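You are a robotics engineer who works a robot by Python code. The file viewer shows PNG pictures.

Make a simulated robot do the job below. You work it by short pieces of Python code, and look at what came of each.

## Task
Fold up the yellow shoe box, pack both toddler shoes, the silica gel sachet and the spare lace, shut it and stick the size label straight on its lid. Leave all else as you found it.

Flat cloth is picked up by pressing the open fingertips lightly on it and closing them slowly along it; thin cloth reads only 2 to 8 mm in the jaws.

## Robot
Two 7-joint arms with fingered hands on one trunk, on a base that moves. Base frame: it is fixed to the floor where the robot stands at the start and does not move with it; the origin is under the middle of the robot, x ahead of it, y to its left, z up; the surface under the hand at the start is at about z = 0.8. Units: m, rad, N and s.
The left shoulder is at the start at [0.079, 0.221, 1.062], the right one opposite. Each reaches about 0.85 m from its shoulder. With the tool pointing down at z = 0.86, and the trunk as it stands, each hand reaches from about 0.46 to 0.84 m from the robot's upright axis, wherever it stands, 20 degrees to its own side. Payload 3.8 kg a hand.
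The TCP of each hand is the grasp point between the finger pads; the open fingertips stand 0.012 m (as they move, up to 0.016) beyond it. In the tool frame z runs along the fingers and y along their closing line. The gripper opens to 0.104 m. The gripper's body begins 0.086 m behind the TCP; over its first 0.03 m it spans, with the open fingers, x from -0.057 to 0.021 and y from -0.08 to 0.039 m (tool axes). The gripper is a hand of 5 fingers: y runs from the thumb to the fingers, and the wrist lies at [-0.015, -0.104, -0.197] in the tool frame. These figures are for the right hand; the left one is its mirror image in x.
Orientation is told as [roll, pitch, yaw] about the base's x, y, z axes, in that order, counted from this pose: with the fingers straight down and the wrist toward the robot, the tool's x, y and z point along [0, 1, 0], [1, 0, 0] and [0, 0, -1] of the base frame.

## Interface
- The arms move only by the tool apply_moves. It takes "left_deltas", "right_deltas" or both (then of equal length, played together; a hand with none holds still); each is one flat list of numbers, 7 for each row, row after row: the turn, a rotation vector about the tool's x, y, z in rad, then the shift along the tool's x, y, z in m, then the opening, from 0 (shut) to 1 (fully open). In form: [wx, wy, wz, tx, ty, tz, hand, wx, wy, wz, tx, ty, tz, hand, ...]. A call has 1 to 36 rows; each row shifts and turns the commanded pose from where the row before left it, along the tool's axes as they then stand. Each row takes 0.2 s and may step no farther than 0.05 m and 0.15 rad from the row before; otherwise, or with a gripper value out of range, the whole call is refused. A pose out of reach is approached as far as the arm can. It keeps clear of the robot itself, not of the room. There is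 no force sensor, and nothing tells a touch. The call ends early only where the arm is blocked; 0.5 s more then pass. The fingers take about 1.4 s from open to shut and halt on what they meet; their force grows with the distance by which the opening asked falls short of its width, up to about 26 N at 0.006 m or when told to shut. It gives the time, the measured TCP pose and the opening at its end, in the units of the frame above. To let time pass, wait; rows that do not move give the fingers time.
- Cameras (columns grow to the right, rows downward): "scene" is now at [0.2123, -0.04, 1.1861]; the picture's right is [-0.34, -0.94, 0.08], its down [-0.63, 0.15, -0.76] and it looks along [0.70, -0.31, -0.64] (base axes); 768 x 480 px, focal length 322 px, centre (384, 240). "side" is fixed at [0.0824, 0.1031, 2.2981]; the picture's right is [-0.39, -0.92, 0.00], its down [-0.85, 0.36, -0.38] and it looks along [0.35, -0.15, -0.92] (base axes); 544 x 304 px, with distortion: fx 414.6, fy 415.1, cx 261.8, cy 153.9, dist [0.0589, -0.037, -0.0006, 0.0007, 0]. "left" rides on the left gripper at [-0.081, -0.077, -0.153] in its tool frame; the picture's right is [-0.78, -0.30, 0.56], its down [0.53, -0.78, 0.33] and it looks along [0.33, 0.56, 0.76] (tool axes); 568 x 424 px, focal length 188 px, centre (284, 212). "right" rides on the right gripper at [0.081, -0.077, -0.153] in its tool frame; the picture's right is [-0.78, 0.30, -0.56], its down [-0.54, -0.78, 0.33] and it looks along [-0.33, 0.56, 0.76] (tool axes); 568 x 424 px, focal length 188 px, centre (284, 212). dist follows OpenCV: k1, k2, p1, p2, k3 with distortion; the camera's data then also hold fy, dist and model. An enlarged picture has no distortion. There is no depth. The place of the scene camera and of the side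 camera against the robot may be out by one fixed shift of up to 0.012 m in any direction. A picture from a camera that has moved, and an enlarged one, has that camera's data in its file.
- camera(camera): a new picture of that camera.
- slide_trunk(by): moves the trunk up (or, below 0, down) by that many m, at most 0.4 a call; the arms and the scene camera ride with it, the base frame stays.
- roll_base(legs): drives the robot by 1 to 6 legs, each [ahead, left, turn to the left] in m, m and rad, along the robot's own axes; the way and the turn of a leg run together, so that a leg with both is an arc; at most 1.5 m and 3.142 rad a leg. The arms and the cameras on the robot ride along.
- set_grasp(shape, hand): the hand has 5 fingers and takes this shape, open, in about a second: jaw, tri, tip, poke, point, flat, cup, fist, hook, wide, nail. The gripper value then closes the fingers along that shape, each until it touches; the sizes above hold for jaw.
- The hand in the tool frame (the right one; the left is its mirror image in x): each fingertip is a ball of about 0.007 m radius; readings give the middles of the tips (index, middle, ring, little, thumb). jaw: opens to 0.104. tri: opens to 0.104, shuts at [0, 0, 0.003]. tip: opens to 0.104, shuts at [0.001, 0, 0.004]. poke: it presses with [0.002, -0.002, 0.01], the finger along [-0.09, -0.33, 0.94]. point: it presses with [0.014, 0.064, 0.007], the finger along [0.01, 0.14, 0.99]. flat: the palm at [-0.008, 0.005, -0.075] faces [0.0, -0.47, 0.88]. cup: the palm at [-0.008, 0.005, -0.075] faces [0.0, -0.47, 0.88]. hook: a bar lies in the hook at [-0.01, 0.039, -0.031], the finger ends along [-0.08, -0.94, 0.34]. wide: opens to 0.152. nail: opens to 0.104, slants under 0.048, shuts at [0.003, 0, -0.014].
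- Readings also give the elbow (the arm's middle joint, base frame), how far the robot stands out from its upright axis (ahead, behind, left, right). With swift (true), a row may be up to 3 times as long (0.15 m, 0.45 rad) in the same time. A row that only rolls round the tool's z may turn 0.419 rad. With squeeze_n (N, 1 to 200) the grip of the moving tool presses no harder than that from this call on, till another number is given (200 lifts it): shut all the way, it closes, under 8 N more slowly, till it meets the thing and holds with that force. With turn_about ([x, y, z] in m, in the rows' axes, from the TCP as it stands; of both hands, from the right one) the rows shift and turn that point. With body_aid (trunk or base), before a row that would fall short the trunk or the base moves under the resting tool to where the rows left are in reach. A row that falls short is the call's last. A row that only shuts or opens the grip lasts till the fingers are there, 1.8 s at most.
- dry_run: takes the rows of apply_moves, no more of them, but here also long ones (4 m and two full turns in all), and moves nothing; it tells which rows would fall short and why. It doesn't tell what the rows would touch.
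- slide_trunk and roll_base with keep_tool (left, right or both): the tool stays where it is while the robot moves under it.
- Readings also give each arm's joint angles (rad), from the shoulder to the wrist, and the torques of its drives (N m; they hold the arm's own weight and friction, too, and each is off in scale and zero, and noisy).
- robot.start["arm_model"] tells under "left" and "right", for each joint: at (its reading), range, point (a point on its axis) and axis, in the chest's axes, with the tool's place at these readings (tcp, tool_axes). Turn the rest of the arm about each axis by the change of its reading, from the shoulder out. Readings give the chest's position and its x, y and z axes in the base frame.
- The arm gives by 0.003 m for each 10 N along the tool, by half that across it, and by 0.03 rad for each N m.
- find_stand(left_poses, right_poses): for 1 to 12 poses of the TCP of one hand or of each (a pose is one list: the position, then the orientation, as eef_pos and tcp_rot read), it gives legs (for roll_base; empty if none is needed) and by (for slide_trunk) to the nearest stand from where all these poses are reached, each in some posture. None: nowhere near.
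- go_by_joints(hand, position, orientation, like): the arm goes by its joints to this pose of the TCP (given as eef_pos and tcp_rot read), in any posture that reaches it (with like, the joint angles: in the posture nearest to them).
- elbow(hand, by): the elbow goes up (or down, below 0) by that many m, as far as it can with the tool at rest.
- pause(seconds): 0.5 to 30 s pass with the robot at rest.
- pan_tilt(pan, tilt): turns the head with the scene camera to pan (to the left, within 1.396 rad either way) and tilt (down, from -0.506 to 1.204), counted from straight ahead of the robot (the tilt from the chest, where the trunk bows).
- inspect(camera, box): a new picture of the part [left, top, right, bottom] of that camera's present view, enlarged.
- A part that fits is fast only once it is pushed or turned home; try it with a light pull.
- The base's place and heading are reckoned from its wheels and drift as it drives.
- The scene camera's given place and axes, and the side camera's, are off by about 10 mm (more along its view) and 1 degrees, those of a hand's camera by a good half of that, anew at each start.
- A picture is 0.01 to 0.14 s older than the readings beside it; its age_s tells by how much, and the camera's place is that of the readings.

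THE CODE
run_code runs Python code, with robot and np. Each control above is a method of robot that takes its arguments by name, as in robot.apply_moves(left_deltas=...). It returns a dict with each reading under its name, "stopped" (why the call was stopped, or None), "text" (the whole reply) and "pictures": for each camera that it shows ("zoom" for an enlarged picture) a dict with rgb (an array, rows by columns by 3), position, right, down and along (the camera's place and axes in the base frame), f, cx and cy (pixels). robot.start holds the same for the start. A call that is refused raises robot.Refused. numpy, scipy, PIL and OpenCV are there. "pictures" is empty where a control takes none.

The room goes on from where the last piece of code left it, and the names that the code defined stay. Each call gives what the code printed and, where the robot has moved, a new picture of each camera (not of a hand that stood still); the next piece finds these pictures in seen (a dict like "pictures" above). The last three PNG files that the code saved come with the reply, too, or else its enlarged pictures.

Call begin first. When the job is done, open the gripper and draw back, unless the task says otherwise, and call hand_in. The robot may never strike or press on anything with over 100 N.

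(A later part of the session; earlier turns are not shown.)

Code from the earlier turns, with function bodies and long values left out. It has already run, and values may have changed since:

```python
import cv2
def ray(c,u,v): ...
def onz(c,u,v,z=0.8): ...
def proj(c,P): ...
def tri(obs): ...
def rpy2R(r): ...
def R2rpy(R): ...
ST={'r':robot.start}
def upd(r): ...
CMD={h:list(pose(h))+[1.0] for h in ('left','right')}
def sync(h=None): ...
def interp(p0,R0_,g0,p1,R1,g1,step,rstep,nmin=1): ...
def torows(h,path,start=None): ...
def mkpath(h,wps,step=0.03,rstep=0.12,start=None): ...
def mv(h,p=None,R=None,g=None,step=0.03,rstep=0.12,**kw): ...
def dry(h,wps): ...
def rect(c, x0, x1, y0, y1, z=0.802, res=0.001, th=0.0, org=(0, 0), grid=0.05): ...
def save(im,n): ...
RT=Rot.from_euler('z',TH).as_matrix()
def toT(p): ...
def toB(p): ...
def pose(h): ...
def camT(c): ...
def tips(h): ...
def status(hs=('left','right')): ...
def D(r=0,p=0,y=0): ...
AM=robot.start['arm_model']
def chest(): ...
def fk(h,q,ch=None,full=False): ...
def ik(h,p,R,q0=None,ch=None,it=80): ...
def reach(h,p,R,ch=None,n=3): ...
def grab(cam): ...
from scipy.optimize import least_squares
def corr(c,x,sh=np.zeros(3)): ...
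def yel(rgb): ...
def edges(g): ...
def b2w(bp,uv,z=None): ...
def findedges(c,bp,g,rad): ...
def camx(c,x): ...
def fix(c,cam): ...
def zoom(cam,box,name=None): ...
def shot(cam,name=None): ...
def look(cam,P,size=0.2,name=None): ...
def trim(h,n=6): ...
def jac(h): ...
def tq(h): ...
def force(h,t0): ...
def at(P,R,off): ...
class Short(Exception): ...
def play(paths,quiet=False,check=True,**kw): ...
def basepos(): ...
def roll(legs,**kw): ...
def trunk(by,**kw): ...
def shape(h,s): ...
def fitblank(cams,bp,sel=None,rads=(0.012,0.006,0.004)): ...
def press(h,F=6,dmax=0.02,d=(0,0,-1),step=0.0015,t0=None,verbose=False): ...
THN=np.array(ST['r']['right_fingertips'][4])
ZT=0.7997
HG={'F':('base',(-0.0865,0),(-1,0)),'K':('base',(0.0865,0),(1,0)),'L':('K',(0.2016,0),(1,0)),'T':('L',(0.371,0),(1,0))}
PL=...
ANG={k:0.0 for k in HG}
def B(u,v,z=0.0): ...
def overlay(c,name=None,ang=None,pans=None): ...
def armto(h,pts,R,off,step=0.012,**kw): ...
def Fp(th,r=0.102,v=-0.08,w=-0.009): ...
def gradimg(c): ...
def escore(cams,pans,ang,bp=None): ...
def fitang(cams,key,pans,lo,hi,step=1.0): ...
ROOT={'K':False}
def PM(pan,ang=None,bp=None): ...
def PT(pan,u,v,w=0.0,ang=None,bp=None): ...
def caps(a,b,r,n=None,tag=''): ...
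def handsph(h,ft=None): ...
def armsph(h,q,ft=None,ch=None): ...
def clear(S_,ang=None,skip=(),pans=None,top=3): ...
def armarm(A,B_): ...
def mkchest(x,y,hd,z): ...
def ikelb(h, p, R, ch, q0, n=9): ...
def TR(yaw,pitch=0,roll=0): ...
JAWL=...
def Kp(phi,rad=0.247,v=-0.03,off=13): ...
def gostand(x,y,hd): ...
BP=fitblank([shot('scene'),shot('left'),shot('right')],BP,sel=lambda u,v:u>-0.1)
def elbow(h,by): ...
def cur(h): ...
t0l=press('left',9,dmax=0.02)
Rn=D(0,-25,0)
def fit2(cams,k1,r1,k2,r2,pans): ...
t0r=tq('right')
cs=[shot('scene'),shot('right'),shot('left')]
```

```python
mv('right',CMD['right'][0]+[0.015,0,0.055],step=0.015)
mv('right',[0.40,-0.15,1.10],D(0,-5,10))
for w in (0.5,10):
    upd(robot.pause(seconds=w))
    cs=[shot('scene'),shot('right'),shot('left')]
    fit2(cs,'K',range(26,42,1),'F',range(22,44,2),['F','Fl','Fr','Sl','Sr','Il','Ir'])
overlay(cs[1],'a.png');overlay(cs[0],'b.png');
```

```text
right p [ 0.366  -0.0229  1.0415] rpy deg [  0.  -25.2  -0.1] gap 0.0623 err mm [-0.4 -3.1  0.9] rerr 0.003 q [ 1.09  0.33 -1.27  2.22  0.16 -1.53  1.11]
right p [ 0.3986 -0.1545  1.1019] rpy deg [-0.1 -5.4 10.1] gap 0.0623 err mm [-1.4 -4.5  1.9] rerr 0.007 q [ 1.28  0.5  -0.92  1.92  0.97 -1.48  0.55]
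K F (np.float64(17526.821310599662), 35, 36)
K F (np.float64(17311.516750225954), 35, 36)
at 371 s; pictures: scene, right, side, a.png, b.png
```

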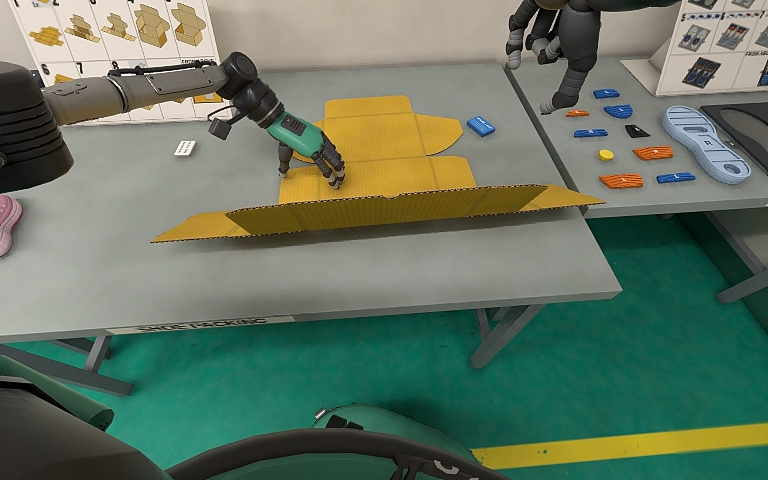

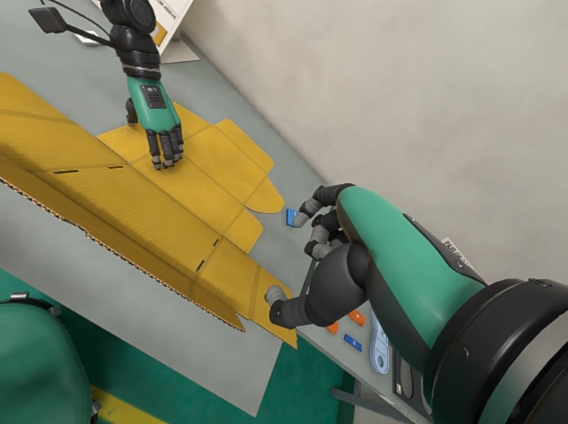

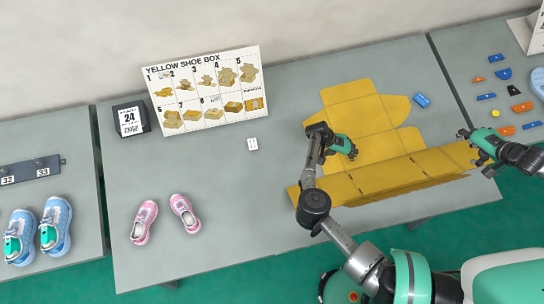

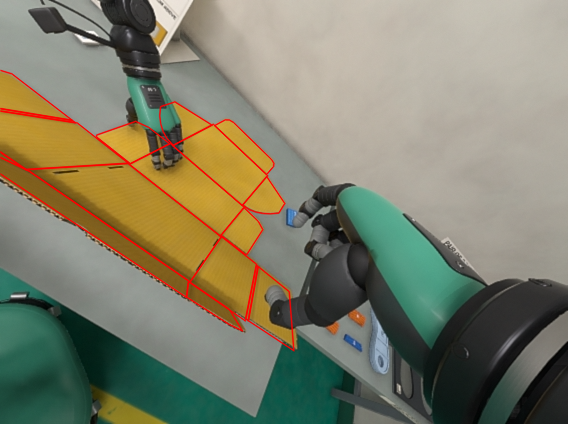

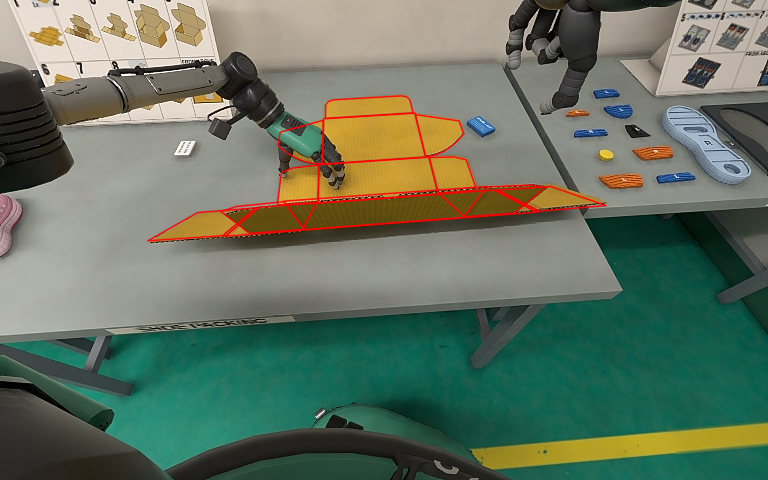

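```python
shape('right','jaw')
mv('left',CMD['left'][0]+[0,0,0.03],step=0.004,quiet=True)
mv('left',[0.55,0.33,0.98],TR(-100,0))
upd(robot.pause(seconds=1))
cs=[shot('scene'),shot('right'),shot('left')]
overlay(cs[2],'a.png');overlay(cs[0],'b.png');
```

```text
left p [0.5496 0.3286 0.978 ] rpy deg [  -0.2    0.1 -100.3] gap 0.1006 err mm [-0.4 -1.4 -2. ] rerr 0.006 q [ 1.41  1.42 -1.38  1.19  2.2  -1.51 -1.59]
at 377 s; pictures: scene, right, left, side, a.png, b.png
```

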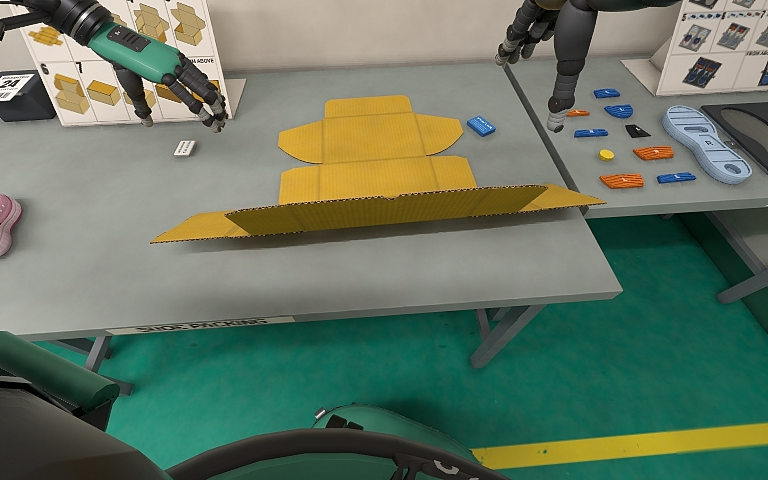

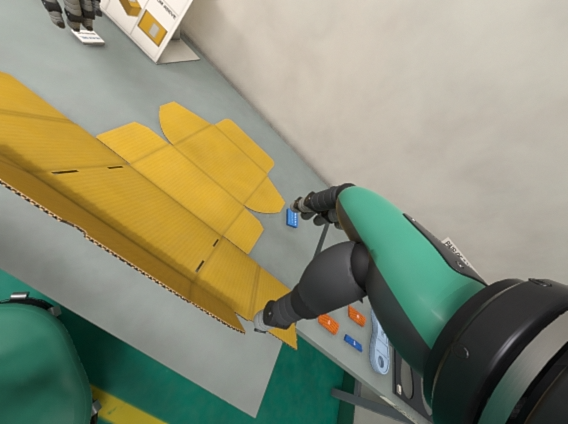

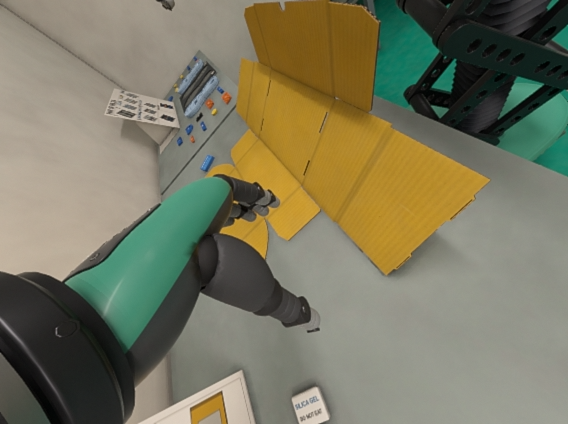

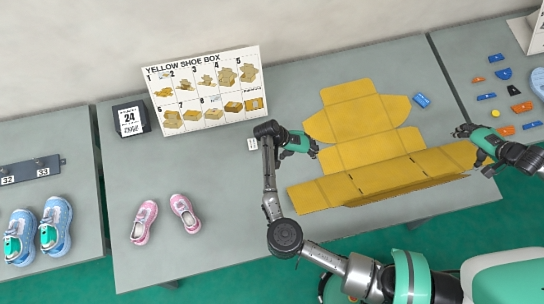

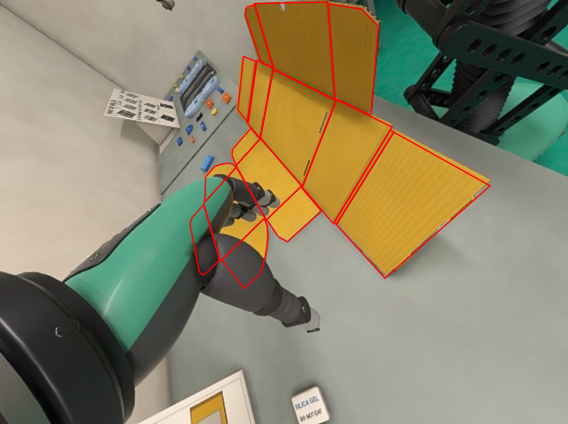

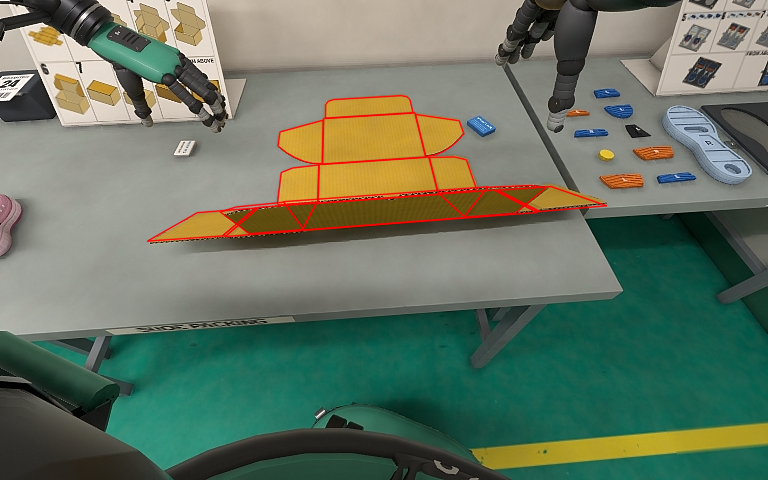

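```python
def fastclear(C,r,ang=None,pans=None):
    out={}
    for k in (pans or PL):
        Mi=np.linalg.inv(PM(k,ang)); L=C@Mi[:3,:3].T+Mi[:3,3]
        P=np.array(PL[k]); E=np.roll(P,-1,0)-P; t=np.clip(((L[:,None,:2]-P)*E).sum(2)/(E*E).sum(1),0,1)
        d2=np.linalg.norm(L[:,None,:2]-P-t[...,None]*E,axis=2).min(1)
        cr=E[:,0]*(L[:,None,1]-P[:,1])-E[:,1]*(L[:,None,0]-P[:,0]); d2[(cr>=0).all(1)|(cr<=0).all(1)]=0
        out[k]=np.hypot(d2,L[:,2])-r-0.0008
    return out
def clear(S_,ang=None,skip=(),pans=None,top=3):
    S_=[s for s in S_ if s[2] not in skip]
    C=np.array([s[0] for s in S_]); r=np.array([s[1] for s in S_]); D_=fastclear(C,r,ang,pans); D_['table']=np.where(C[:,0]>0.27-r,C[:,2]-r-ZT,9); out={}
    for k,d in D_.items():
        for i in np.argsort(d)[:40]: out[(S_[i][2],k)]=min(out.get((S_[i][2],k),9),d[i])
    return [(a+'/'+b,int(round(v*1000))) for (a,b),v in sorted(out.items(),key=lambda x:x[1])[:top]]
def chk(h,poses,angs=None,skip=('f0',),ft=None,q0=None,ch=None,other=None,top=2):
    q=np.array(ST['r'][h+'_joint angles'] if q0 is None else q0)
    for i,(p,R) in enumerate(poses):
        q,e=ik(h,p,R,q,ch); S_=armsph(h,q,ft,ch)
        print(i,'e%.0f'%(e*1000),np.round(q,2),clear(S_,None if angs is None else angs[i],skip,top=top),armarm(S_,other) if other else '')
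shape('right','poke'); print(ST['r']['right_fingertips'])
PKR=np.array(ST['r']['right_fingertips'][0]); Rp=TR(60)
Ks=[35,25,15,5,0]
pts=[PT('Sr',-0.045,-0.23,0.03,{'K':35})]+[PT('Sr',-0.045,-0.23,0.009,{'K':k}) for k in Ks]
chk('right',[(at(p,Rp,PKR),Rp) for p in pts],[{'K':35}]+[{'K':k} for k in Ks])
```

```text
[[0.0021, 0.001, 0.0026], [-0.0095, -0.0039, -0.0474], [-0.026, -0.0074, -0.0557], [-0.0374, -0.0086, -0.0609], [0.0061, -0.0035, -0.0398]]
0 e0 [ 1.11  0.45 -1.01  1.26  1.51 -1.25 -0.89] [('th0/Ir', 42), ('th0/Rr', 46)] 
1 e0 [ 1.06  0.48 -1.02  1.31  1.5  -1.22 -0.89] [('th0/Ir', 22), ('th/Ir', 27)] 
2 e0 [ 1.02  0.52 -1.02  1.35  1.49 -1.19 -0.9 ] [('th0/Ir', 29), ('th0/Rr', 33)] 
3 e0 [ 0.98  0.53 -1.03  1.36  1.48 -1.16 -0.92] [('th0/Ir', 35), ('th/Sr', 38)] 
4 e0 [ 0.94  0.53 -1.04  1.35  1.48 -1.12 -0.95] [('f1/Sr', 38), ('f2/Sr', 39)] 
5 e0 [ 0.93  0.53 -1.04  1.33  1.47 -1.11 -0.97] [('f1/Sr', 36), ('f2/Sr', 36)]
at 379 s; pictures: scene, right, side
```

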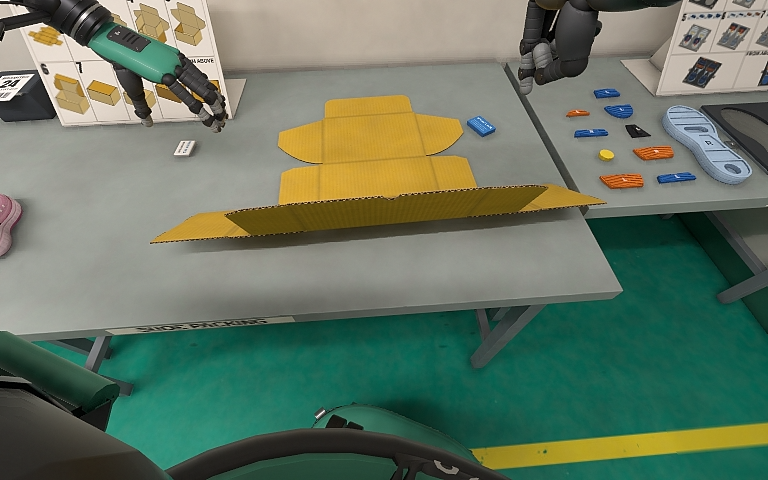

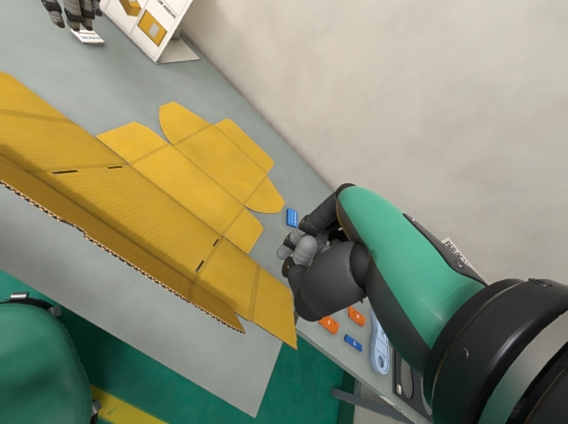

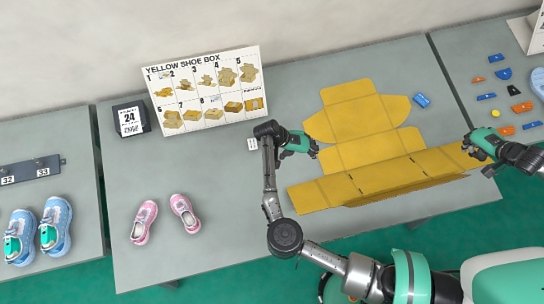

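```python
Rp=TR(90,0,0)
pts=[PT('base',-0.01,-0.10,0.03,{'K':35})]+[PT('base',-0.01,-0.10,0.009,{'K':k}) for k in Ks]
chk('right',[(at(p,Rp,PKR),Rp) for p in pts],[{'K':35}]+[{'K':k} for k in Ks])
```

```text
0 e0 [ 1.24 -0.02 -1.12  0.75  1.6  -1.41 -1.38] [('cam/Fr', 24), ('cam/F', 45)] 
1 e0 [ 1.19  0.03 -1.14  0.83  1.59 -1.38 -1.37] [('cam/Fr', 4), ('th/base', 31)] 
2 e0 [ 1.15  0.06 -1.14  0.89  1.58 -1.36 -1.35] [('cam/Fr', 34), ('th/base', 35)] 
3 e0 [ 1.12  0.08 -1.15  0.91  1.57 -1.34 -1.36] [('f1/base', 38), ('th/base', 38)] 
4 e0 [ 1.1   0.08 -1.16  0.91  1.56 -1.32 -1.38] [('f1/base', 37), ('f2/base', 38)] 
5 e0 [ 1.09  0.07 -1.17  0.89  1.56 -1.31 -1.39] [('f1/base', 36), ('f2/base', 36)]
at 379 s; pictures: none, as the robot has not moved
```

```python
u_=0.003
P0=PT('base',u_,-0.10,0.03,{'K':35})
mv('right',[P0[0],P0[1]-0.03,1.08],Rp); trim('right',4)
armto('right',[P0],Rp,PKR,step=0.025)
armto('right',[PT('base',u_,-0.10,0.009,{'K':k}) for k in (35,28,20,12)],Rp,PKR,step=0.005)
cs=[shot('scene'),shot('right'),shot('left')]
overlay(cs[2],'a.png',{'K':12});
```

```text
right p [ 0.4656 -0.1229  1.0799] rpy deg [-0.2 -0.1 89.8] gap 0.0002 err mm [ 2.3 -4.  -0.1] rerr 0.005 q [ 1.53 -0.03 -0.91  0.73  1.61 -1.72 -1.24]
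trim right [-0.6201 -3.8382  1.5   ] sd [0.6364 0.3231 0.5339] [ 0.001  -0.003  -0.0032] [0.     0.     0.0009]
right p [ 0.4653 -0.0901  0.8754] rpy deg [ 0.1  0.  90.5] gap 0.0002 err mm [-0.1 -0.2 -0.3] rerr 0.009 q [ 1.29 -0.08 -1.2   0.59  1.7  -1.39 -1.47]
right p [ 0.4368 -0.0914  0.8304] rpy deg [ 0.   0.  90.4] gap 0.0002 err mm [-0.  -1.3  1. ] rerr 0.006 q [ 1.23  0.04 -1.35  0.79  1.78 -1.26 -1.44]
at 391 s; pictures: scene, right, side, a.png
```

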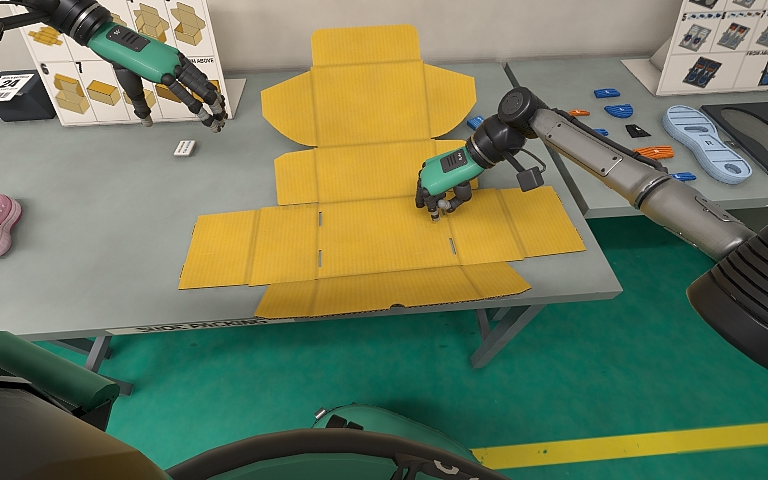

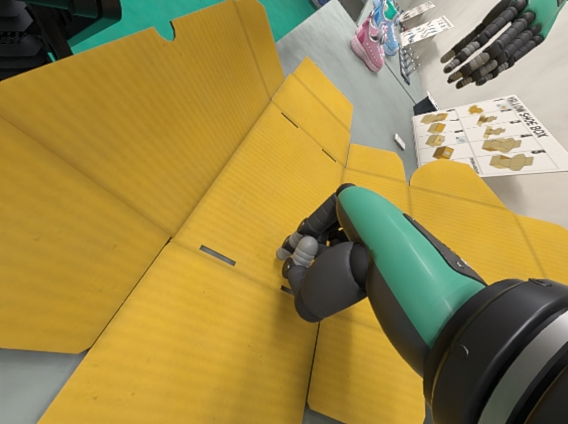

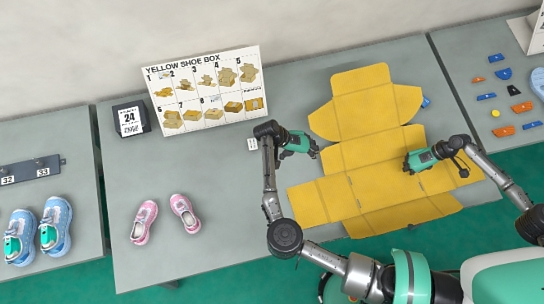

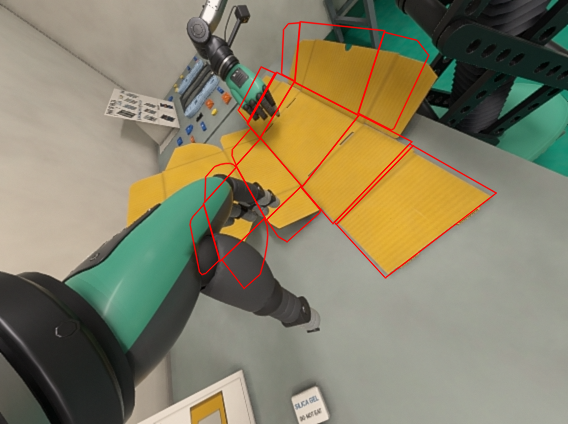

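```python
ROOT['K']=False
cs=[shot('scene'),shot('right'),shot('left')]
BP=fitblank(cs,BP,sel=lambda u,v:abs(u)<0.09)
from scipy.optimize import minimize
def fitall(cams,keys,pans=None,span=12,fitbp=False,rounds=3):
    global BP
    def desc(k): 
        out=[k]
        for c in HG:
            if HG[c][0]==k: out+=desc(c)
        return out
    for it in range(rounds):
        sp=span/(2**it)
        for k in keys:
            P=[p for p in (desc(k) if it else [k]) if pans is None or p in pans]
            A=ANG[k]+np.linspace(-sp,sp,13 if it else 25); S_=[escore(cams,P,{k:a}) for a in A]; ANG[k]=float(A[int(np.argmax(S_))])
        if fitbp:
            for i,d in enumerate((0.004,0.004,0.02)):
                c_=[BP+np.eye(4)[i]*t for t in np.linspace(-d,d,9)/(2**it)]; BP=c_[int(np.argmax([escore(cams,pans or list(PL),{},b) for b in c_]))]
    print({k:round(ANG[k],1) for k in keys},BP)
fit2(cs,'K',range(20,46,2),'L',range(-16,6,2),['K','Kl','Kr','L','Wl','Wr','T'])
fitall(cs,['F','K','L','T','Wl','Wr'],span=6)
overlay(cs[0],'a.png');overlay(cs[2],'b.png');
```

```text
blank [0.4271 0.0073 0.0213 0.8012] n 36 rms 0.44115479046412237
K L (np.float64(23095.105848879382), 30, 4)
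{'F': 34.0, 'K': 29.0, 'L': 5.0, 'T': 2.2, 'Wl': 4.2, 'Wr': 5.0} [0.4271 0.0073 0.0213 0.8012]
at 391 s; pictures: a.png, b.png
```

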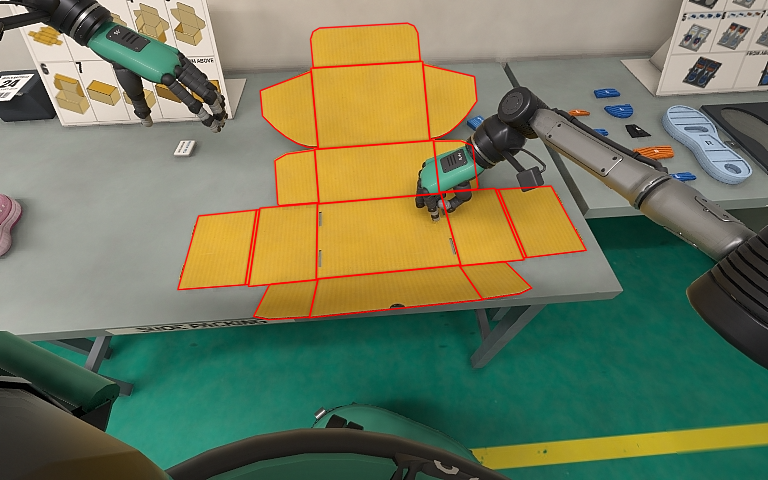

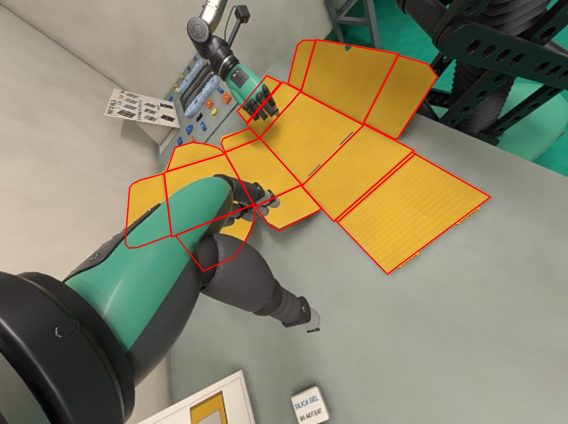

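```python
FLATR=np.array([[0.0114,0.0935,-0.02],[-0.0116,0.1056,-0.02],[-0.0326,0.0985,-0.0232],[-0.0542,0.0756,-0.0353],[0.039,0.0569,-0.0476]])
FT={'flat':FLATR,'jaw':np.array(JAWL)*[-1,1,1],'poke':np.array([[0.0021,0.001,0.0026],[-0.0095,-0.0039,-0.0474],[-0.026,-0.0074,-0.0557],[-0.0374,-0.0086,-0.0609],[0.0061,-0.0035,-0.0398]]),
 'point':np.array([[0.0126,0.0588,0.0038],[-0.0094,-0.0077,-0.0564],[-0.025,-0.0086,-0.0634],[-0.0373,-0.01,-0.0676],[0.0181,0.0306,-0.0263]]),
 'nail6':np.array([[0.0002,0.0375,-0.0029],[-0.0086,-0.0039,-0.0468],[-0.0254,-0.0074,-0.0558],[-0.0374,-0.0082,-0.0617],[0.0004,-0.0391,-0.0037]]),
 'nail4':np.array([[0.0008,0.0289,-0.0139],[-0.0094,-0.0037,-0.0466],[-0.0241,-0.0066,-0.0554],[-0.0367,-0.0071,-0.0616],[0.0016,-0.0301,-0.0157]])}
def ftof(h,s): return FT[s]*[1 if h=='right' else -1,1,1]
class Arm:
    def __init__(s,h,ft,ch=None):
        s.h=h; s.ft=np.array(ft); s.ch=ch if ch is not None else chest(); H=handsph(h,ft)
        s.hp=np.array([x[0] for x in H]); s.tags=np.array([x[2] for x in H]+['upper']*6+['elbow']+['fore']*9+['w6']+['w7']*2)
        s.r=np.r_[[x[1] for x in H],[.055]*6,.075,[.035]*9,.05,[.036]*2]; s.lo,s.hi=np.array(AM[h]['range']).T
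    def sph(s,q):
        P,Q,pts,axs=fk(s.h,q,s.ch,True); L=lambda a,b,n:a+np.outer(np.linspace(0,1,n),b-a)
        return P,Q,np.vstack([P+s.hp@Q.T,L(pts[1],pts[3],6),pts[3],L(pts[4],pts[5],9),pts[5],L(pts[5],pts[6],3)[1:]])
def paneldata(ang,pans=None):
    return [(np.linalg.inv(PM(k,ang)),np.array(PL[k])) for k in (pans or PL)]
def pdist(C,pd):
    best=np.full(len(C),9.0)
    for Mi,P in pd:
        L=C@Mi[:3,:3].T+Mi[:3,3]; E=np.roll(P,-1,0)-P; Dv=L[:,None,:2]-P; t=np.clip((Dv*E).sum(2)/(E*E).sum(1),0,1)
        d2=np.linalg.norm(Dv-t[...,None]*E,axis=2).min(1); cr=E[:,0]*Dv[...,1]-E[:,1]*Dv[...,0]; d2[(cr>=0).all(1)|(cr<=0).all(1)]=0
        best=np.minimum(best,np.hypot(d2,L[:,2]))
    return best-0.0008
def optpose(A,tip,target,angs,q0,free=('f0',),margin=0.015,extra=None,wq=0.01,other=None,Rref=None,wR=0.0,pans=None):
    pd=sum([paneldata(a,pans) for a in angs],[]); fm=np.isin(A.tags,free)
    dt=np.linalg.norm(A.hp-A.ft[tip],axis=1); mg=np.r_[np.minimum(margin,np.maximum(0.25*dt-0.004,-0.003)),[margin*1.5]*(len(A.r)-len(dt))]; mg[fm]=np.minimum(mg[fm],0.0)
    def res(q):
        P,Q,C=A.sph(q); d=np.minimum(pdist(C,pd),np.where(C[:,0]>0.22,C[:,2]-ZT,9))-A.r
        out=[(P+Q@A.ft[tip]-target)*5,np.minimum(d-mg,0),(q-q0)*wq,np.maximum(A.lo+0.2-q,0)*0.2,np.maximum(q-A.hi+0.2,0)*0.2,[max(0.55-q[3],0)*0.1]]
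        if other is not None: out.append(np.minimum((np.linalg.norm(C[:,None]-other[0][None],axis=2)-other[1]).min(1)-A.r-0.025,0))
        if extra: out.append(extra(P,Q,C))
        if Rref is not None: out.append(cv2.Rodrigues(Rref.T@Q)[0][:,0]*wR)
        return np.concatenate(out)
    s=least_squares(res,np.clip(q0,A.lo+0.01,A.hi-0.01),bounds=(A.lo,A.hi),max_nfev=40)
    P,Q,C=A.sph(s.x); d=np.minimum(pdist(C,pd),np.where(C[:,0]>0.22,C[:,2]-ZT,9))-A.r; k=np.argmin(d-mg)
    return s.x,P,Q,'err %.1f clr %s %.0f/%.0f'%(1000*np.linalg.norm(P+Q@A.ft[tip]-target),A.tags[k],d[k]*1000,mg[k]*1000)
def frame(a_tool,n_tool,a,n):
    def ob(a,n):
        a=np.array(a,float);a/=np.linalg.norm(a); n=np.array(n,float); n=n-a*(a@n); n/=np.linalg.norm(n); return np.array([a,n,np.cross(a,n)]).T
    return ob(a,n)@ob(a_tool,n_tool).T
ch=mkchest(0.02,0.05,-25,1.19)
A=Arm('left',ftof('left','flat'),ch)
def lidang(K): return {'K':K,'L':5+min(max(K-29,0),30)*0.35}
R=frame([0,.88,.47],[0,-.47,.88],[0.4,-1,-0.05],[0,0,-1]); tg=PT('L',0.27,0.09,-0.009,lidang(29))
q,e=ik('left',at(tg,R,A.ft[1]),R,[0.9,0.6,-0.8,1.0,0.5,-0.5,-0.5],ch); print(e,q)
PLAN=[]
for K in (29,40,52,64,76,88,100,110,122):
    tg=PT('L',0.27-0.03*min(1,(K-29)/50),0.09,-0.009,lidang(K))
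    q,P,Q,msg=optpose(A,1,tg,[lidang(K)],q,free=('f0','f1','f2'),margin=0.012); PLAN.append((P,Q,q))
    print(K,np.round(q,2),P,'axis',np.round(Q@[0,.88,.47],2),'palm',np.round(Q@[0,-.47,.88],2),msg)
```

```text
9.738102412099231e-05 [ 0.1337  1.2103 -0.3452  1.4767  2.4347 -0.6753 -1.5106]
29 [ 0.29  1.38 -0.48  1.65  1.99 -0.67 -0.93] [0.6228 0.1905 0.8506] axis [ 0.39 -0.86 -0.32] palm [-0.12  0.3  -0.94] err 0.4 clr f3 -8/11
40 [ 0.25  1.54 -0.51  1.74  2.56 -0.77 -0.12] [0.5469 0.1359 0.9337] axis [ 0.49 -0.75 -0.43] palm [-0.85 -0.34 -0.39] err 0.8 clr f3 -9/12
52 [ 0.27  1.75 -0.53  1.93  2.47 -0.7  -0.15] [0.5165 0.1468 0.9467] axis [ 0.46 -0.73 -0.49] palm [-0.81 -0.13 -0.57] err 0.5 clr f3 -10/12
64 [ 0.31  1.99 -0.64  2.21  2.36 -0.39 -0.17] [0.4841 0.1501 0.943 ] axis [ 0.55 -0.69 -0.48] palm [-0.65  0.01 -0.76] err 0.5 clr f3 -9/12
76 [-0.06  2.33 -0.05  2.2   1.95 -0.76 -0.36] [0.5119 0.1978 0.9847] axis [ 0.26 -0.5  -0.82] palm [-0.04  0.84 -0.53] err 1.4 clr palm -10/12
88 [ 0.    2.18 -0.06  2.18  2.24 -0.96  0.11] [0.4381 0.1649 0.9949] axis [ 0.26 -0.48 -0.84] palm [-0.71  0.49 -0.5 ] err 1.2 clr palm -6/12
100 [ 0.    2.06 -0.13  2.08  2.56 -1.1   0.29] [0.408  0.1407 1.0176] axis [ 0.09 -0.53 -0.84] palm [-0.98  0.11 -0.17] err 0.1 clr f0 -2/0
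110 [-0.    2.06 -0.14  2.11  2.56 -1.12  0.29] [0.3872 0.142  1.0147] axis [ 0.02 -0.52 -0.85] palm [-0.98  0.15 -0.12] err 0.0 clr f2 0/0
122 [-0.03  2.06 -0.14  2.16  2.55 -1.13  0.28] [0.3637 0.144  1.0037] axis [-0.04 -0.51 -0.86] palm [-0.97  0.2  -0.07] err 0.0 clr f2 -0/0
at 391 s; pictures: none, as the robot has not moved
```

```python
ch=mkchest(-0.01,0.05,-25,1.19)
def lidang(K,load=1):
    f=min(max(K-29,0),25)/25*load
    return {'K':K,'L':5+12*f,'Wl':4+20*f}
for u_,v_,yw,pi in [(-0.04,-0.10,90,-22),(-0.04,-0.115,70,-22),(-0.06,-0.115,70,-22),(-0.04,-0.14,70,-22),(-0.04,-0.18,90,-22),(-0.03,-0.2,90,-22)]:
    R=TR(yw,pi); p=at(B(u_,v_,0.009),R,PKR); q,e=ik('right',p,R,None,ch); S_=armsph('right',q,ftof('right','poke'),ch)
    print(u_,v_,yw,pi,'e%.0f'%(e*1000),[(K,clear(S_,lidang(K),pans=['K','Kr','L','Wr','T','F','Fr'],skip=('f0',),top=1)[0]) for K in (95,105,115,122)])
PTL=ftof('left','point')[0]
def wingpose(K):
    t=(K-29)/93; R=TR(-62-33*min(1,t*1.3),-48+18*t); a=lidang(K)
    return at(PT('Wl',0.305,0.195,-0.016+0.007*min(1,t*1.5),a),R,PTL),R
Ks=[29,40,54,70,85,100,112,122]
chk('left',[wingpose(K) for K in Ks],[lidang(K) for K in Ks],skip=(),ft=ftof('left','point'),ch=ch,top=3)
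```

```text
-0.04 -0.1 90 -22 e0 [(95, ('th0/table', 23)), (105, ('w6/Wr', 13)), (115, ('w7/Wr', -10)), (122, ('w7/Wr', -23))]
-0.04 -0.115 70 -22 e0 [(95, ('th0/table', 23)), (105, ('th0/table', 23)), (115, ('palm/Wr', 14)), (122, ('palm/Wr', -3))]
-0.06 -0.115 70 -22 e0 [(95, ('th0/Fr', 15)), (105, ('th0/Fr', 15)), (115, ('th0/Fr', 15)), (122, ('palm/Wr', 10))]
-0.04 -0.14 70 -22 e0 [(95, ('th0/table', 23)), (105, ('th0/table', 23)), (115, ('palm/Wr', 12)), (122, ('palm/Wr', -5))]
-0.04 -0.18 90 -22 e0 [(95, ('th0/table', 23)), (105, ('th0/table', 23)), (115, ('palm/Wr', 10)), (122, ('palm/Wr', 2))]
-0.03 -0.2 90 -22 e0 [(95, ('th0/table', 23)), (105, ('th0/table', 23)), (115, ('palm/Kr', 20)), (122, ('f3/Kr', 10))]
0 e0 [ 0.49  1.01 -0.44  0.8   2.83 -1.11 -1.92] [('f0/Wl', -7), ('th/Wl', -2), ('f1/Wl', 26)] 
1 e0 [ 0.21  1.18 -0.22  1.12  2.83 -1.06 -1.8 ] [('f0/Wl', -2), ('th/Wl', 2), ('f1/Wl', 30)] 
2 e0 [-0.42  1.27  0.37  1.44  2.82 -1.06 -1.71] [('f0/Wl', 4), ('th/Wl', 9), ('f1/Wl', 38)] 
3 e0 [-0.68  1.21  0.69  1.6   2.69 -1.16 -1.61] [('f0/Wl', 2), ('th/Wl', 11), ('f1/Wl', 40)] 
4 e0 [-0.79  1.12  0.84  1.73  2.58 -1.27 -1.55] [('f0/Wl', 0), ('th/Wl', 14), ('f1/Wl', 43)] 
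5 e0 [-0.86  1.05  0.89  1.84  2.51 -1.35 -1.56] [('f0/Wl', 0), ('th/Wl', 18), ('f1/Wl', 47)] 
6 e0 [-0.94  0.93  0.92  1.96  2.42 -1.34 -1.57] [('f0/Wl', 0), ('th/Wl', 20), ('f1/Wl', 46)] 
7 e0 [-1.    0.85  0.91  2.04  2.36 -1.32 -1.6 ] [('f0/Wl', 0), ('th/Wl', 22), ('f1/Wl', 46)]
at 391 s; pictures: none, as the robot has not moved
```

```python
mv('right',CMD['right'][0]+[-0.03,-0.02,0.07]); mv('left',[0.50,0.36,0.98],TR(-70,-20))
shape('left','point')
gostand(-0.01,0.05,-25); trunk(-0.02)
cs=[shot('scene'),shot('right'),shot('left')]
BP=fitblank(cs,BP,sel=lambda u,v:abs(u)<0.09)
Rh=TR(68,-20)
armto('right',[B(-0.048,-0.112,0.05)],Rh,PKR,step=0.025); armto('right',[B(-0.048,-0.112,0.015)],Rh,PKR,step=0.01)
t0r=press('right',11,dmax=0.025,step=0.002,verbose=True); print(tips('right')[[0,4]])
PTL=np.array(ST['r']['left_fingertips'][0]); print(PTL)
R=TR(-62,-48); fd=R@np.array([0,0.35,0.94])
Pin=PT('Wl',0.305,0.195,-0.028)
print(Pin,fd)
armto('left',[Pin-0.07*fd+[0,0,0.02],Pin-0.055*fd],R,PTL,step=0.025)
print(clear(cur('left')))
```

```text
right p [ 0.4076 -0.1106  0.8989] rpy deg [-0.2 -0.1 90.2] gap 0.0002 err mm [ 0.8 -0.5 -0.5] rerr 0.005 q [ 1.29  0.27 -1.34  1.17  1.81 -1.31 -1.24]
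left p [0.4985 0.3597 0.9806] rpy deg [  0.2 -19.9 -70.1] gap 0.1006 err mm [-1.5 -0.3  0.6] rerr 0.004 q [ 1.37  1.89 -1.58  1.57  2.73 -1.04 -1.58]
base [-0.0068  0.0457 -0.4349] None
chest [-0.0103  0.0466  1.187 ] None {}
blank [0.4268 0.0071 0.0215 0.8012] n 38 rms 0.4290261392942245
right p [ 0.3839 -0.1058  0.8505] rpy deg [  0.  -19.9  68. ] gap 0.0002 err mm [ 1.4  2.6 -1.3] rerr 0.002 q [ 0.57  0.43 -0.66  1.71  1.44 -1.22 -1.  ]
right p [ 0.3834 -0.1062  0.8149] rpy deg [  0.  -19.9  68. ] gap 0.0002 err mm [ 0.9  2.2 -1.9] rerr 0.002 q [ 0.53  0.42 -0.67  1.64  1.44 -1.18 -1.09]
0.002 [ 2.2  0.9 -1.3] [-0.4 -0.7  0.5]
0.004 [-0.4  1.2  0.6] [-0.3 -0.2  0.1]
0.006 [1.5 0.8 0.7] [ 0.3 -0.1  2. ]
0.008 [0.7 1.1 3. ] [-0.3  0.8  5.3]
0.01 [0.5 1.  5.4] [-1.3  0.2  8.7]
0.012 [0.4 0.7 7.4] [-2.6 -0.3 12.5]
press right s 0.012 p [ 0.3829 -0.1077  0.8122] err [0.4 0.7 7.4] f [-2.6 -0.3 12.5]
[[ 0.3817 -0.1056  0.8104]
 [ 0.3706 -0.1212  0.8482]]
[-0.0141  0.062   0.0002]
[0.7078 0.21   0.8958] [ 0.4379 -0.8236 -0.3689]
Traceback (most recent call last):
  File "code55", line 14, in <module>
    armto('left',[Pin-0.07*fd+[0,0,0.02],Pin-0.055*fd],R,PTL,step=0.025)
    ~~~~~^^^^^^^^^^^^^^^^^^^^^^^^^^^^^^^^^^^^^^^^^^^^^^^^^^^^^^^^^^^^^^^
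  File "code35", line 4, in armto
    return play({h:mkpath(h,[(at(p,Q,off),Q) for p,Q in zip(pts,Rs)],step=step)},**kw)
  File "code23", line 11, in play
    if bad: raise Short('dry run (chunk %d): %s'%(i,bad))
            ^^^^^^^^^^^^^^^^^^^^^^^^^^^^^^^^^^^^^^^^^^^^^
Short: dry run (chunk 0): {'left hand would fall short': 'row 4, 5, 6, 7, 8, 9 (row 4: joint 3, 5 at its end (1 is at the shoulder); short by 0.011 m and 0.035 rad; another posture of the arm reaches the last pose; with body_aid the robot looks for a place from which the rows are in reach)'}
at 405 s; pictures: scene, right, left, side
```

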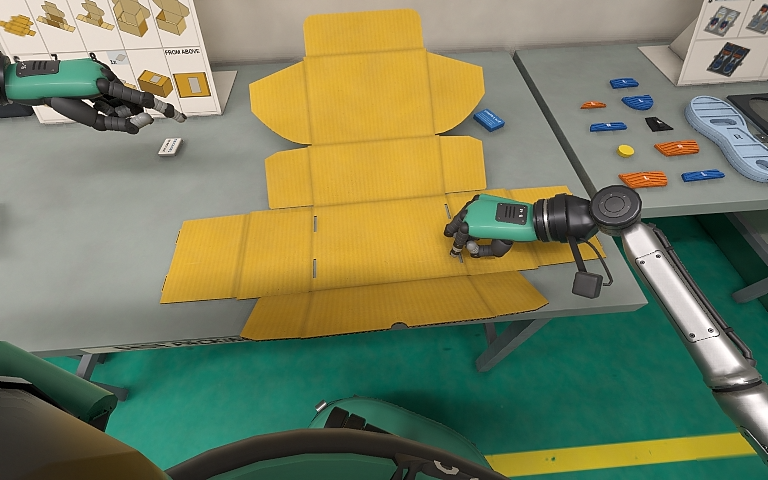

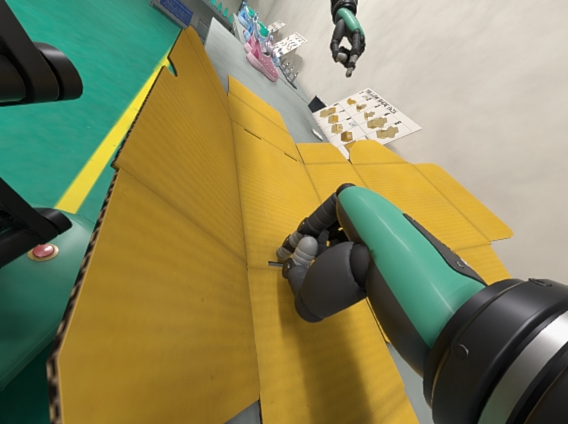

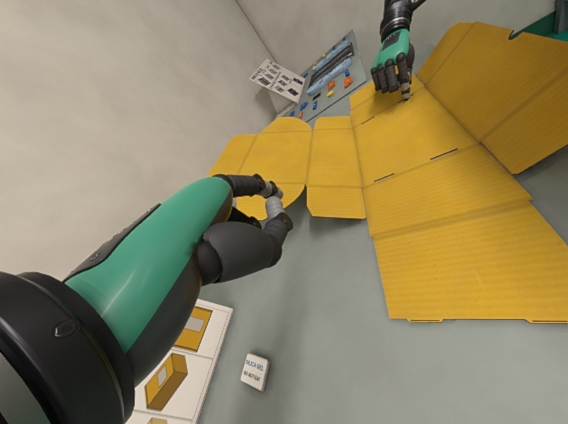

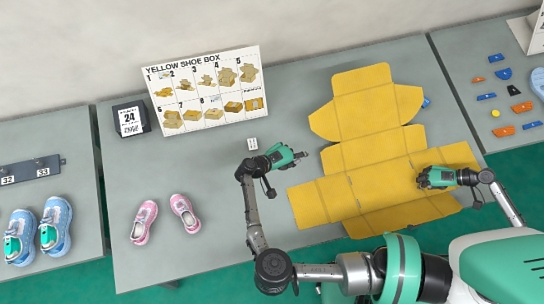

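```python
elbow('left',-0.2); status(['left'])
wps=[(at(Pin-0.055*fd,R,PTL),R),(at(Pin,R,PTL),R)]+[wingpose(K) for K in Ks]
dry('left',wps);
```

```text
elbow [0.1894 0.4587 1.0102] None
left p [0.5405 0.3543 0.9615] rpy deg [  0.1 -19.9 -70.1] gap 0.0 err mm [-0.3 -1.8 -0.9] rerr 0.002 q [ 2.95  2.28 -2.28  1.58  1.8  -1.59 -1.14]
left hand would fall short: row 1, 2, 3, 4, 5, 6, 7 (row 1: joint 1, 3 at its end (1 is at the shoulder); short by 0.015 m and 0.035 rad; another posture of the arm reaches the last pose; with body_aid the robot looks for a place from which the rows are in reach)
left fingertips at the last pose, as now bent (base frame): [[0.31, -0.302, 0.947], [0.355, -0.222, 0.962], [0.371, -0.221, 0.965], [0.383, -0.222, 0.969], [0.316, -0.262, 0.955]]
at 408 s; pictures: scene, side
```

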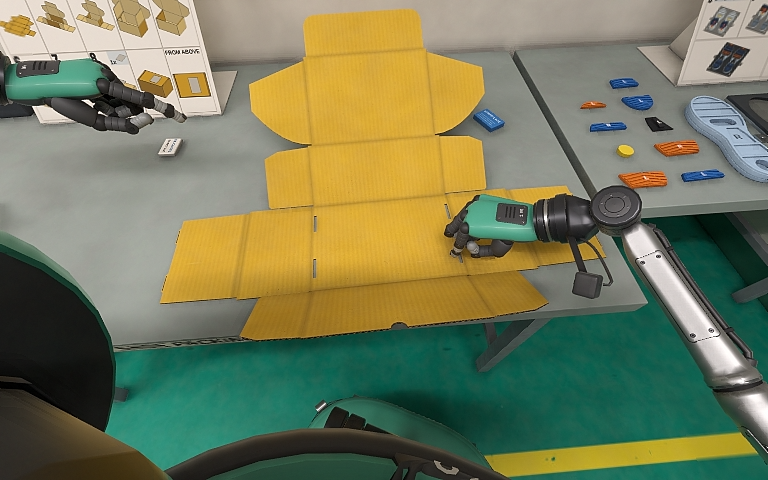

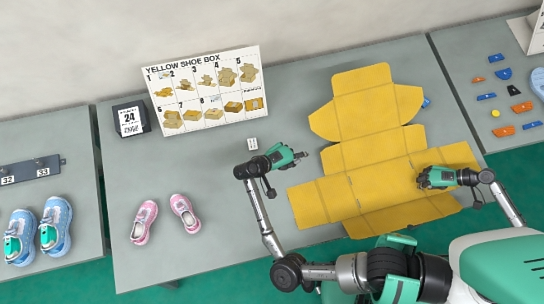

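```python
def gojoints(h,p,R,like,do=True):
    q0=np.array(ST['r'][h+'_joint angles']); q1,e=ik(h,p,R,like); print('target q',np.round(q1,2),e)
    worst=None; o=cur('left' if h=='right' else 'right')
    for t in np.linspace(0,1,11):
        q=q0+(q1-q0)*t; S_=armsph(h,q); c_=clear(S_,top=1)[0]; P=fk(h,q)[0]
        if t in (0.2,0.5,0.8) : print('  ',round(t,1),P,c_,armarm(S_,o))
        if worst is None or c_[1]<worst[1]: worst=c_
    print('worst',worst)
    if do and worst[1]>20:
        Rb=RT@R
        r=upd(robot.go_by_joints(hand=h,position=[float(x) for x in toB(p)],orientation=[float(x) for x in R2rpy(Rb)],like=[float(x) for x in q1]))
        CMD[h][0]=np.array(p,float);CMD[h][1]=R; status([h]); print(r['stopped'])
gojoints('left',[0.54,0.37,1.03],TR(-62,-30),[0.4,0.8,-0.3,1.5,1.8,-1.4,-1.2])
dry('left',wps);
```

```text
target q [-0.45  0.91  1.07  1.64  2.06 -1.4  -1.06] 2.655965343023668e-06
   0.2 [0.5344 0.4673 1.0867] ('f0/Wl', 266) ('upper/upper', 332)
   0.5 [0.5941 0.3015 1.1753] ('f0/Wl', 254) ('upper/upper', 332)
   0.8 [0.5843 0.2275 1.0948] ('elbow/table', 213) ('upper/upper', 332)
worst ('f0/Wl', 145)
left p [0.5398 0.3705 1.0297] rpy deg [  0.  -30.1 -62.2] gap 0.0 err mm [-0.2  0.5 -0.3] rerr 0.004 q [-0.46  0.92  1.08  1.64  2.07 -1.4  -1.07]
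None
every row is in reach
left fingertips at the last pose, as now bent (base frame): [[0.31, -0.302, 0.949], [0.355, -0.222, 0.964], [0.371, -0.221, 0.967], [0.383, -0.222, 0.971], [0.316, -0.262, 0.957]]
at 414 s; pictures: scene, left, side
```

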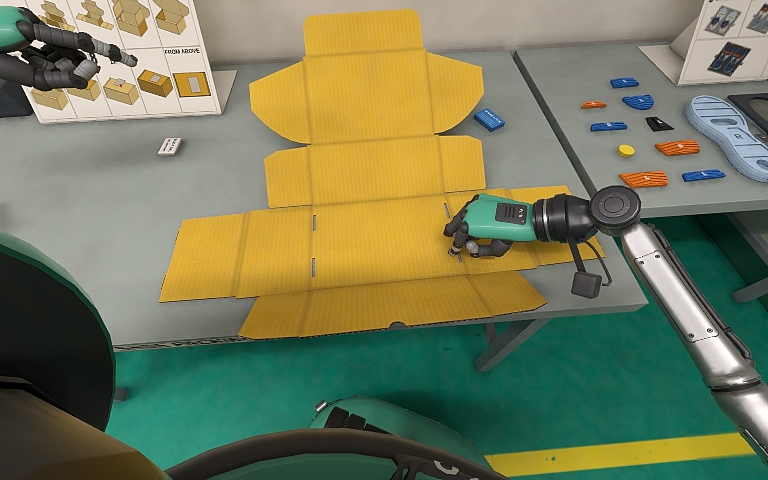

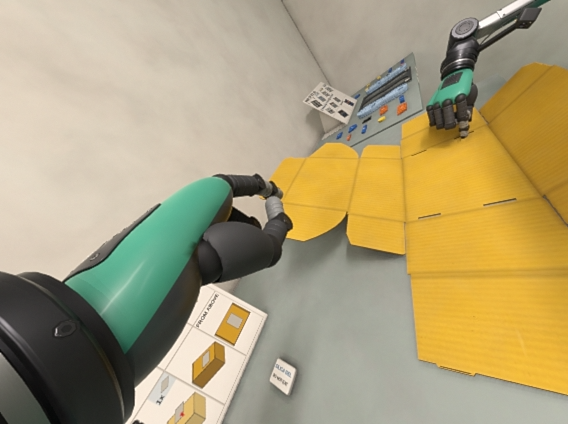

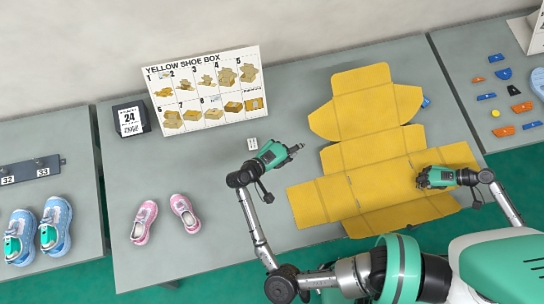

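```python
cs=[shot('scene'),shot('right'),shot('left')]
BP=fitblank(cs,BP,sel=lambda u,v:abs(u)<0.09); fitall(cs,['K','L','Wl'],span=3)
Pin=PT('Wl',0.305,0.195,-0.028)
armto('left',[Pin-0.07*fd+[0,0,0.03],Pin-0.055*fd],R,PTL,step=0.025)
armto('left',[Pin],R,PTL,step=0.01)
print(clear(cur('left'))); look('left',Pin,0.2,'a.png')
t0l=tq('left')
play({'left':mkpath('left',[wingpose(K) for K in (29,40,54)],step=0.008)})
print(force('left',t0l),force('right',t0r))
cs=[shot('scene'),shot('right'),shot('left')]
ANG.update(lidang(54)); fit2(cs,'K',range(40,66,2),'L',range(2,26,2),['K','Kl','Kr','L','Wr','T']); fitall(cs,['K','L','Wl'],span=10)
overlay(cs[0],'b.png');
```

```text
blank [0.4285 0.0088 0.0181 0.8012] n 26 rms 0.22771972823199602
{'K': 28.2, 'L': 5.4, 'Wl': 4.2} [0.4285 0.0088 0.0181 0.8012]
left p [0.6808 0.2993 0.8678] rpy deg [ -0.2 -47.9 -62. ] gap 0.0 err mm [ 0.9 -0.1 -0.4] rerr 0.003 q [ 0.44  0.81  0.24  0.71  2.15 -1.37 -1.74]
left p [0.704  0.2543 0.8477] rpy deg [ -0.2 -47.9 -62. ] gap 0.0 err mm [-0.1  0.1 -0.2] rerr 0.003 q [ 0.61  0.73  0.16  0.56  2.08 -1.34 -1.8 ]
[('f0/Wl', 0), ('th/Wl', 11), ('f1/Wl', 37)]
left p [0.5945 0.2535 0.9568] rpy deg [ -0.2 -43.  -73.2] gap 0.0958 err mm [-0.6  0.5  1.2] rerr 0.005 q [-0.04  0.91  0.46  1.41  2.23 -1.28 -1.4 ]
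[ 0.8928 -6.6021 -2.8985] [ 1.4644  1.5984 10.659 ]
K L (np.float64(18733.828077550617), 62, 8)
{'K': 68.7, 'L': -2.4, 'Wl': 11.9} [0.4285 0.0088 0.0181 0.8012]
at 424 s; pictures: scene, left, side, a.png, b.png
```

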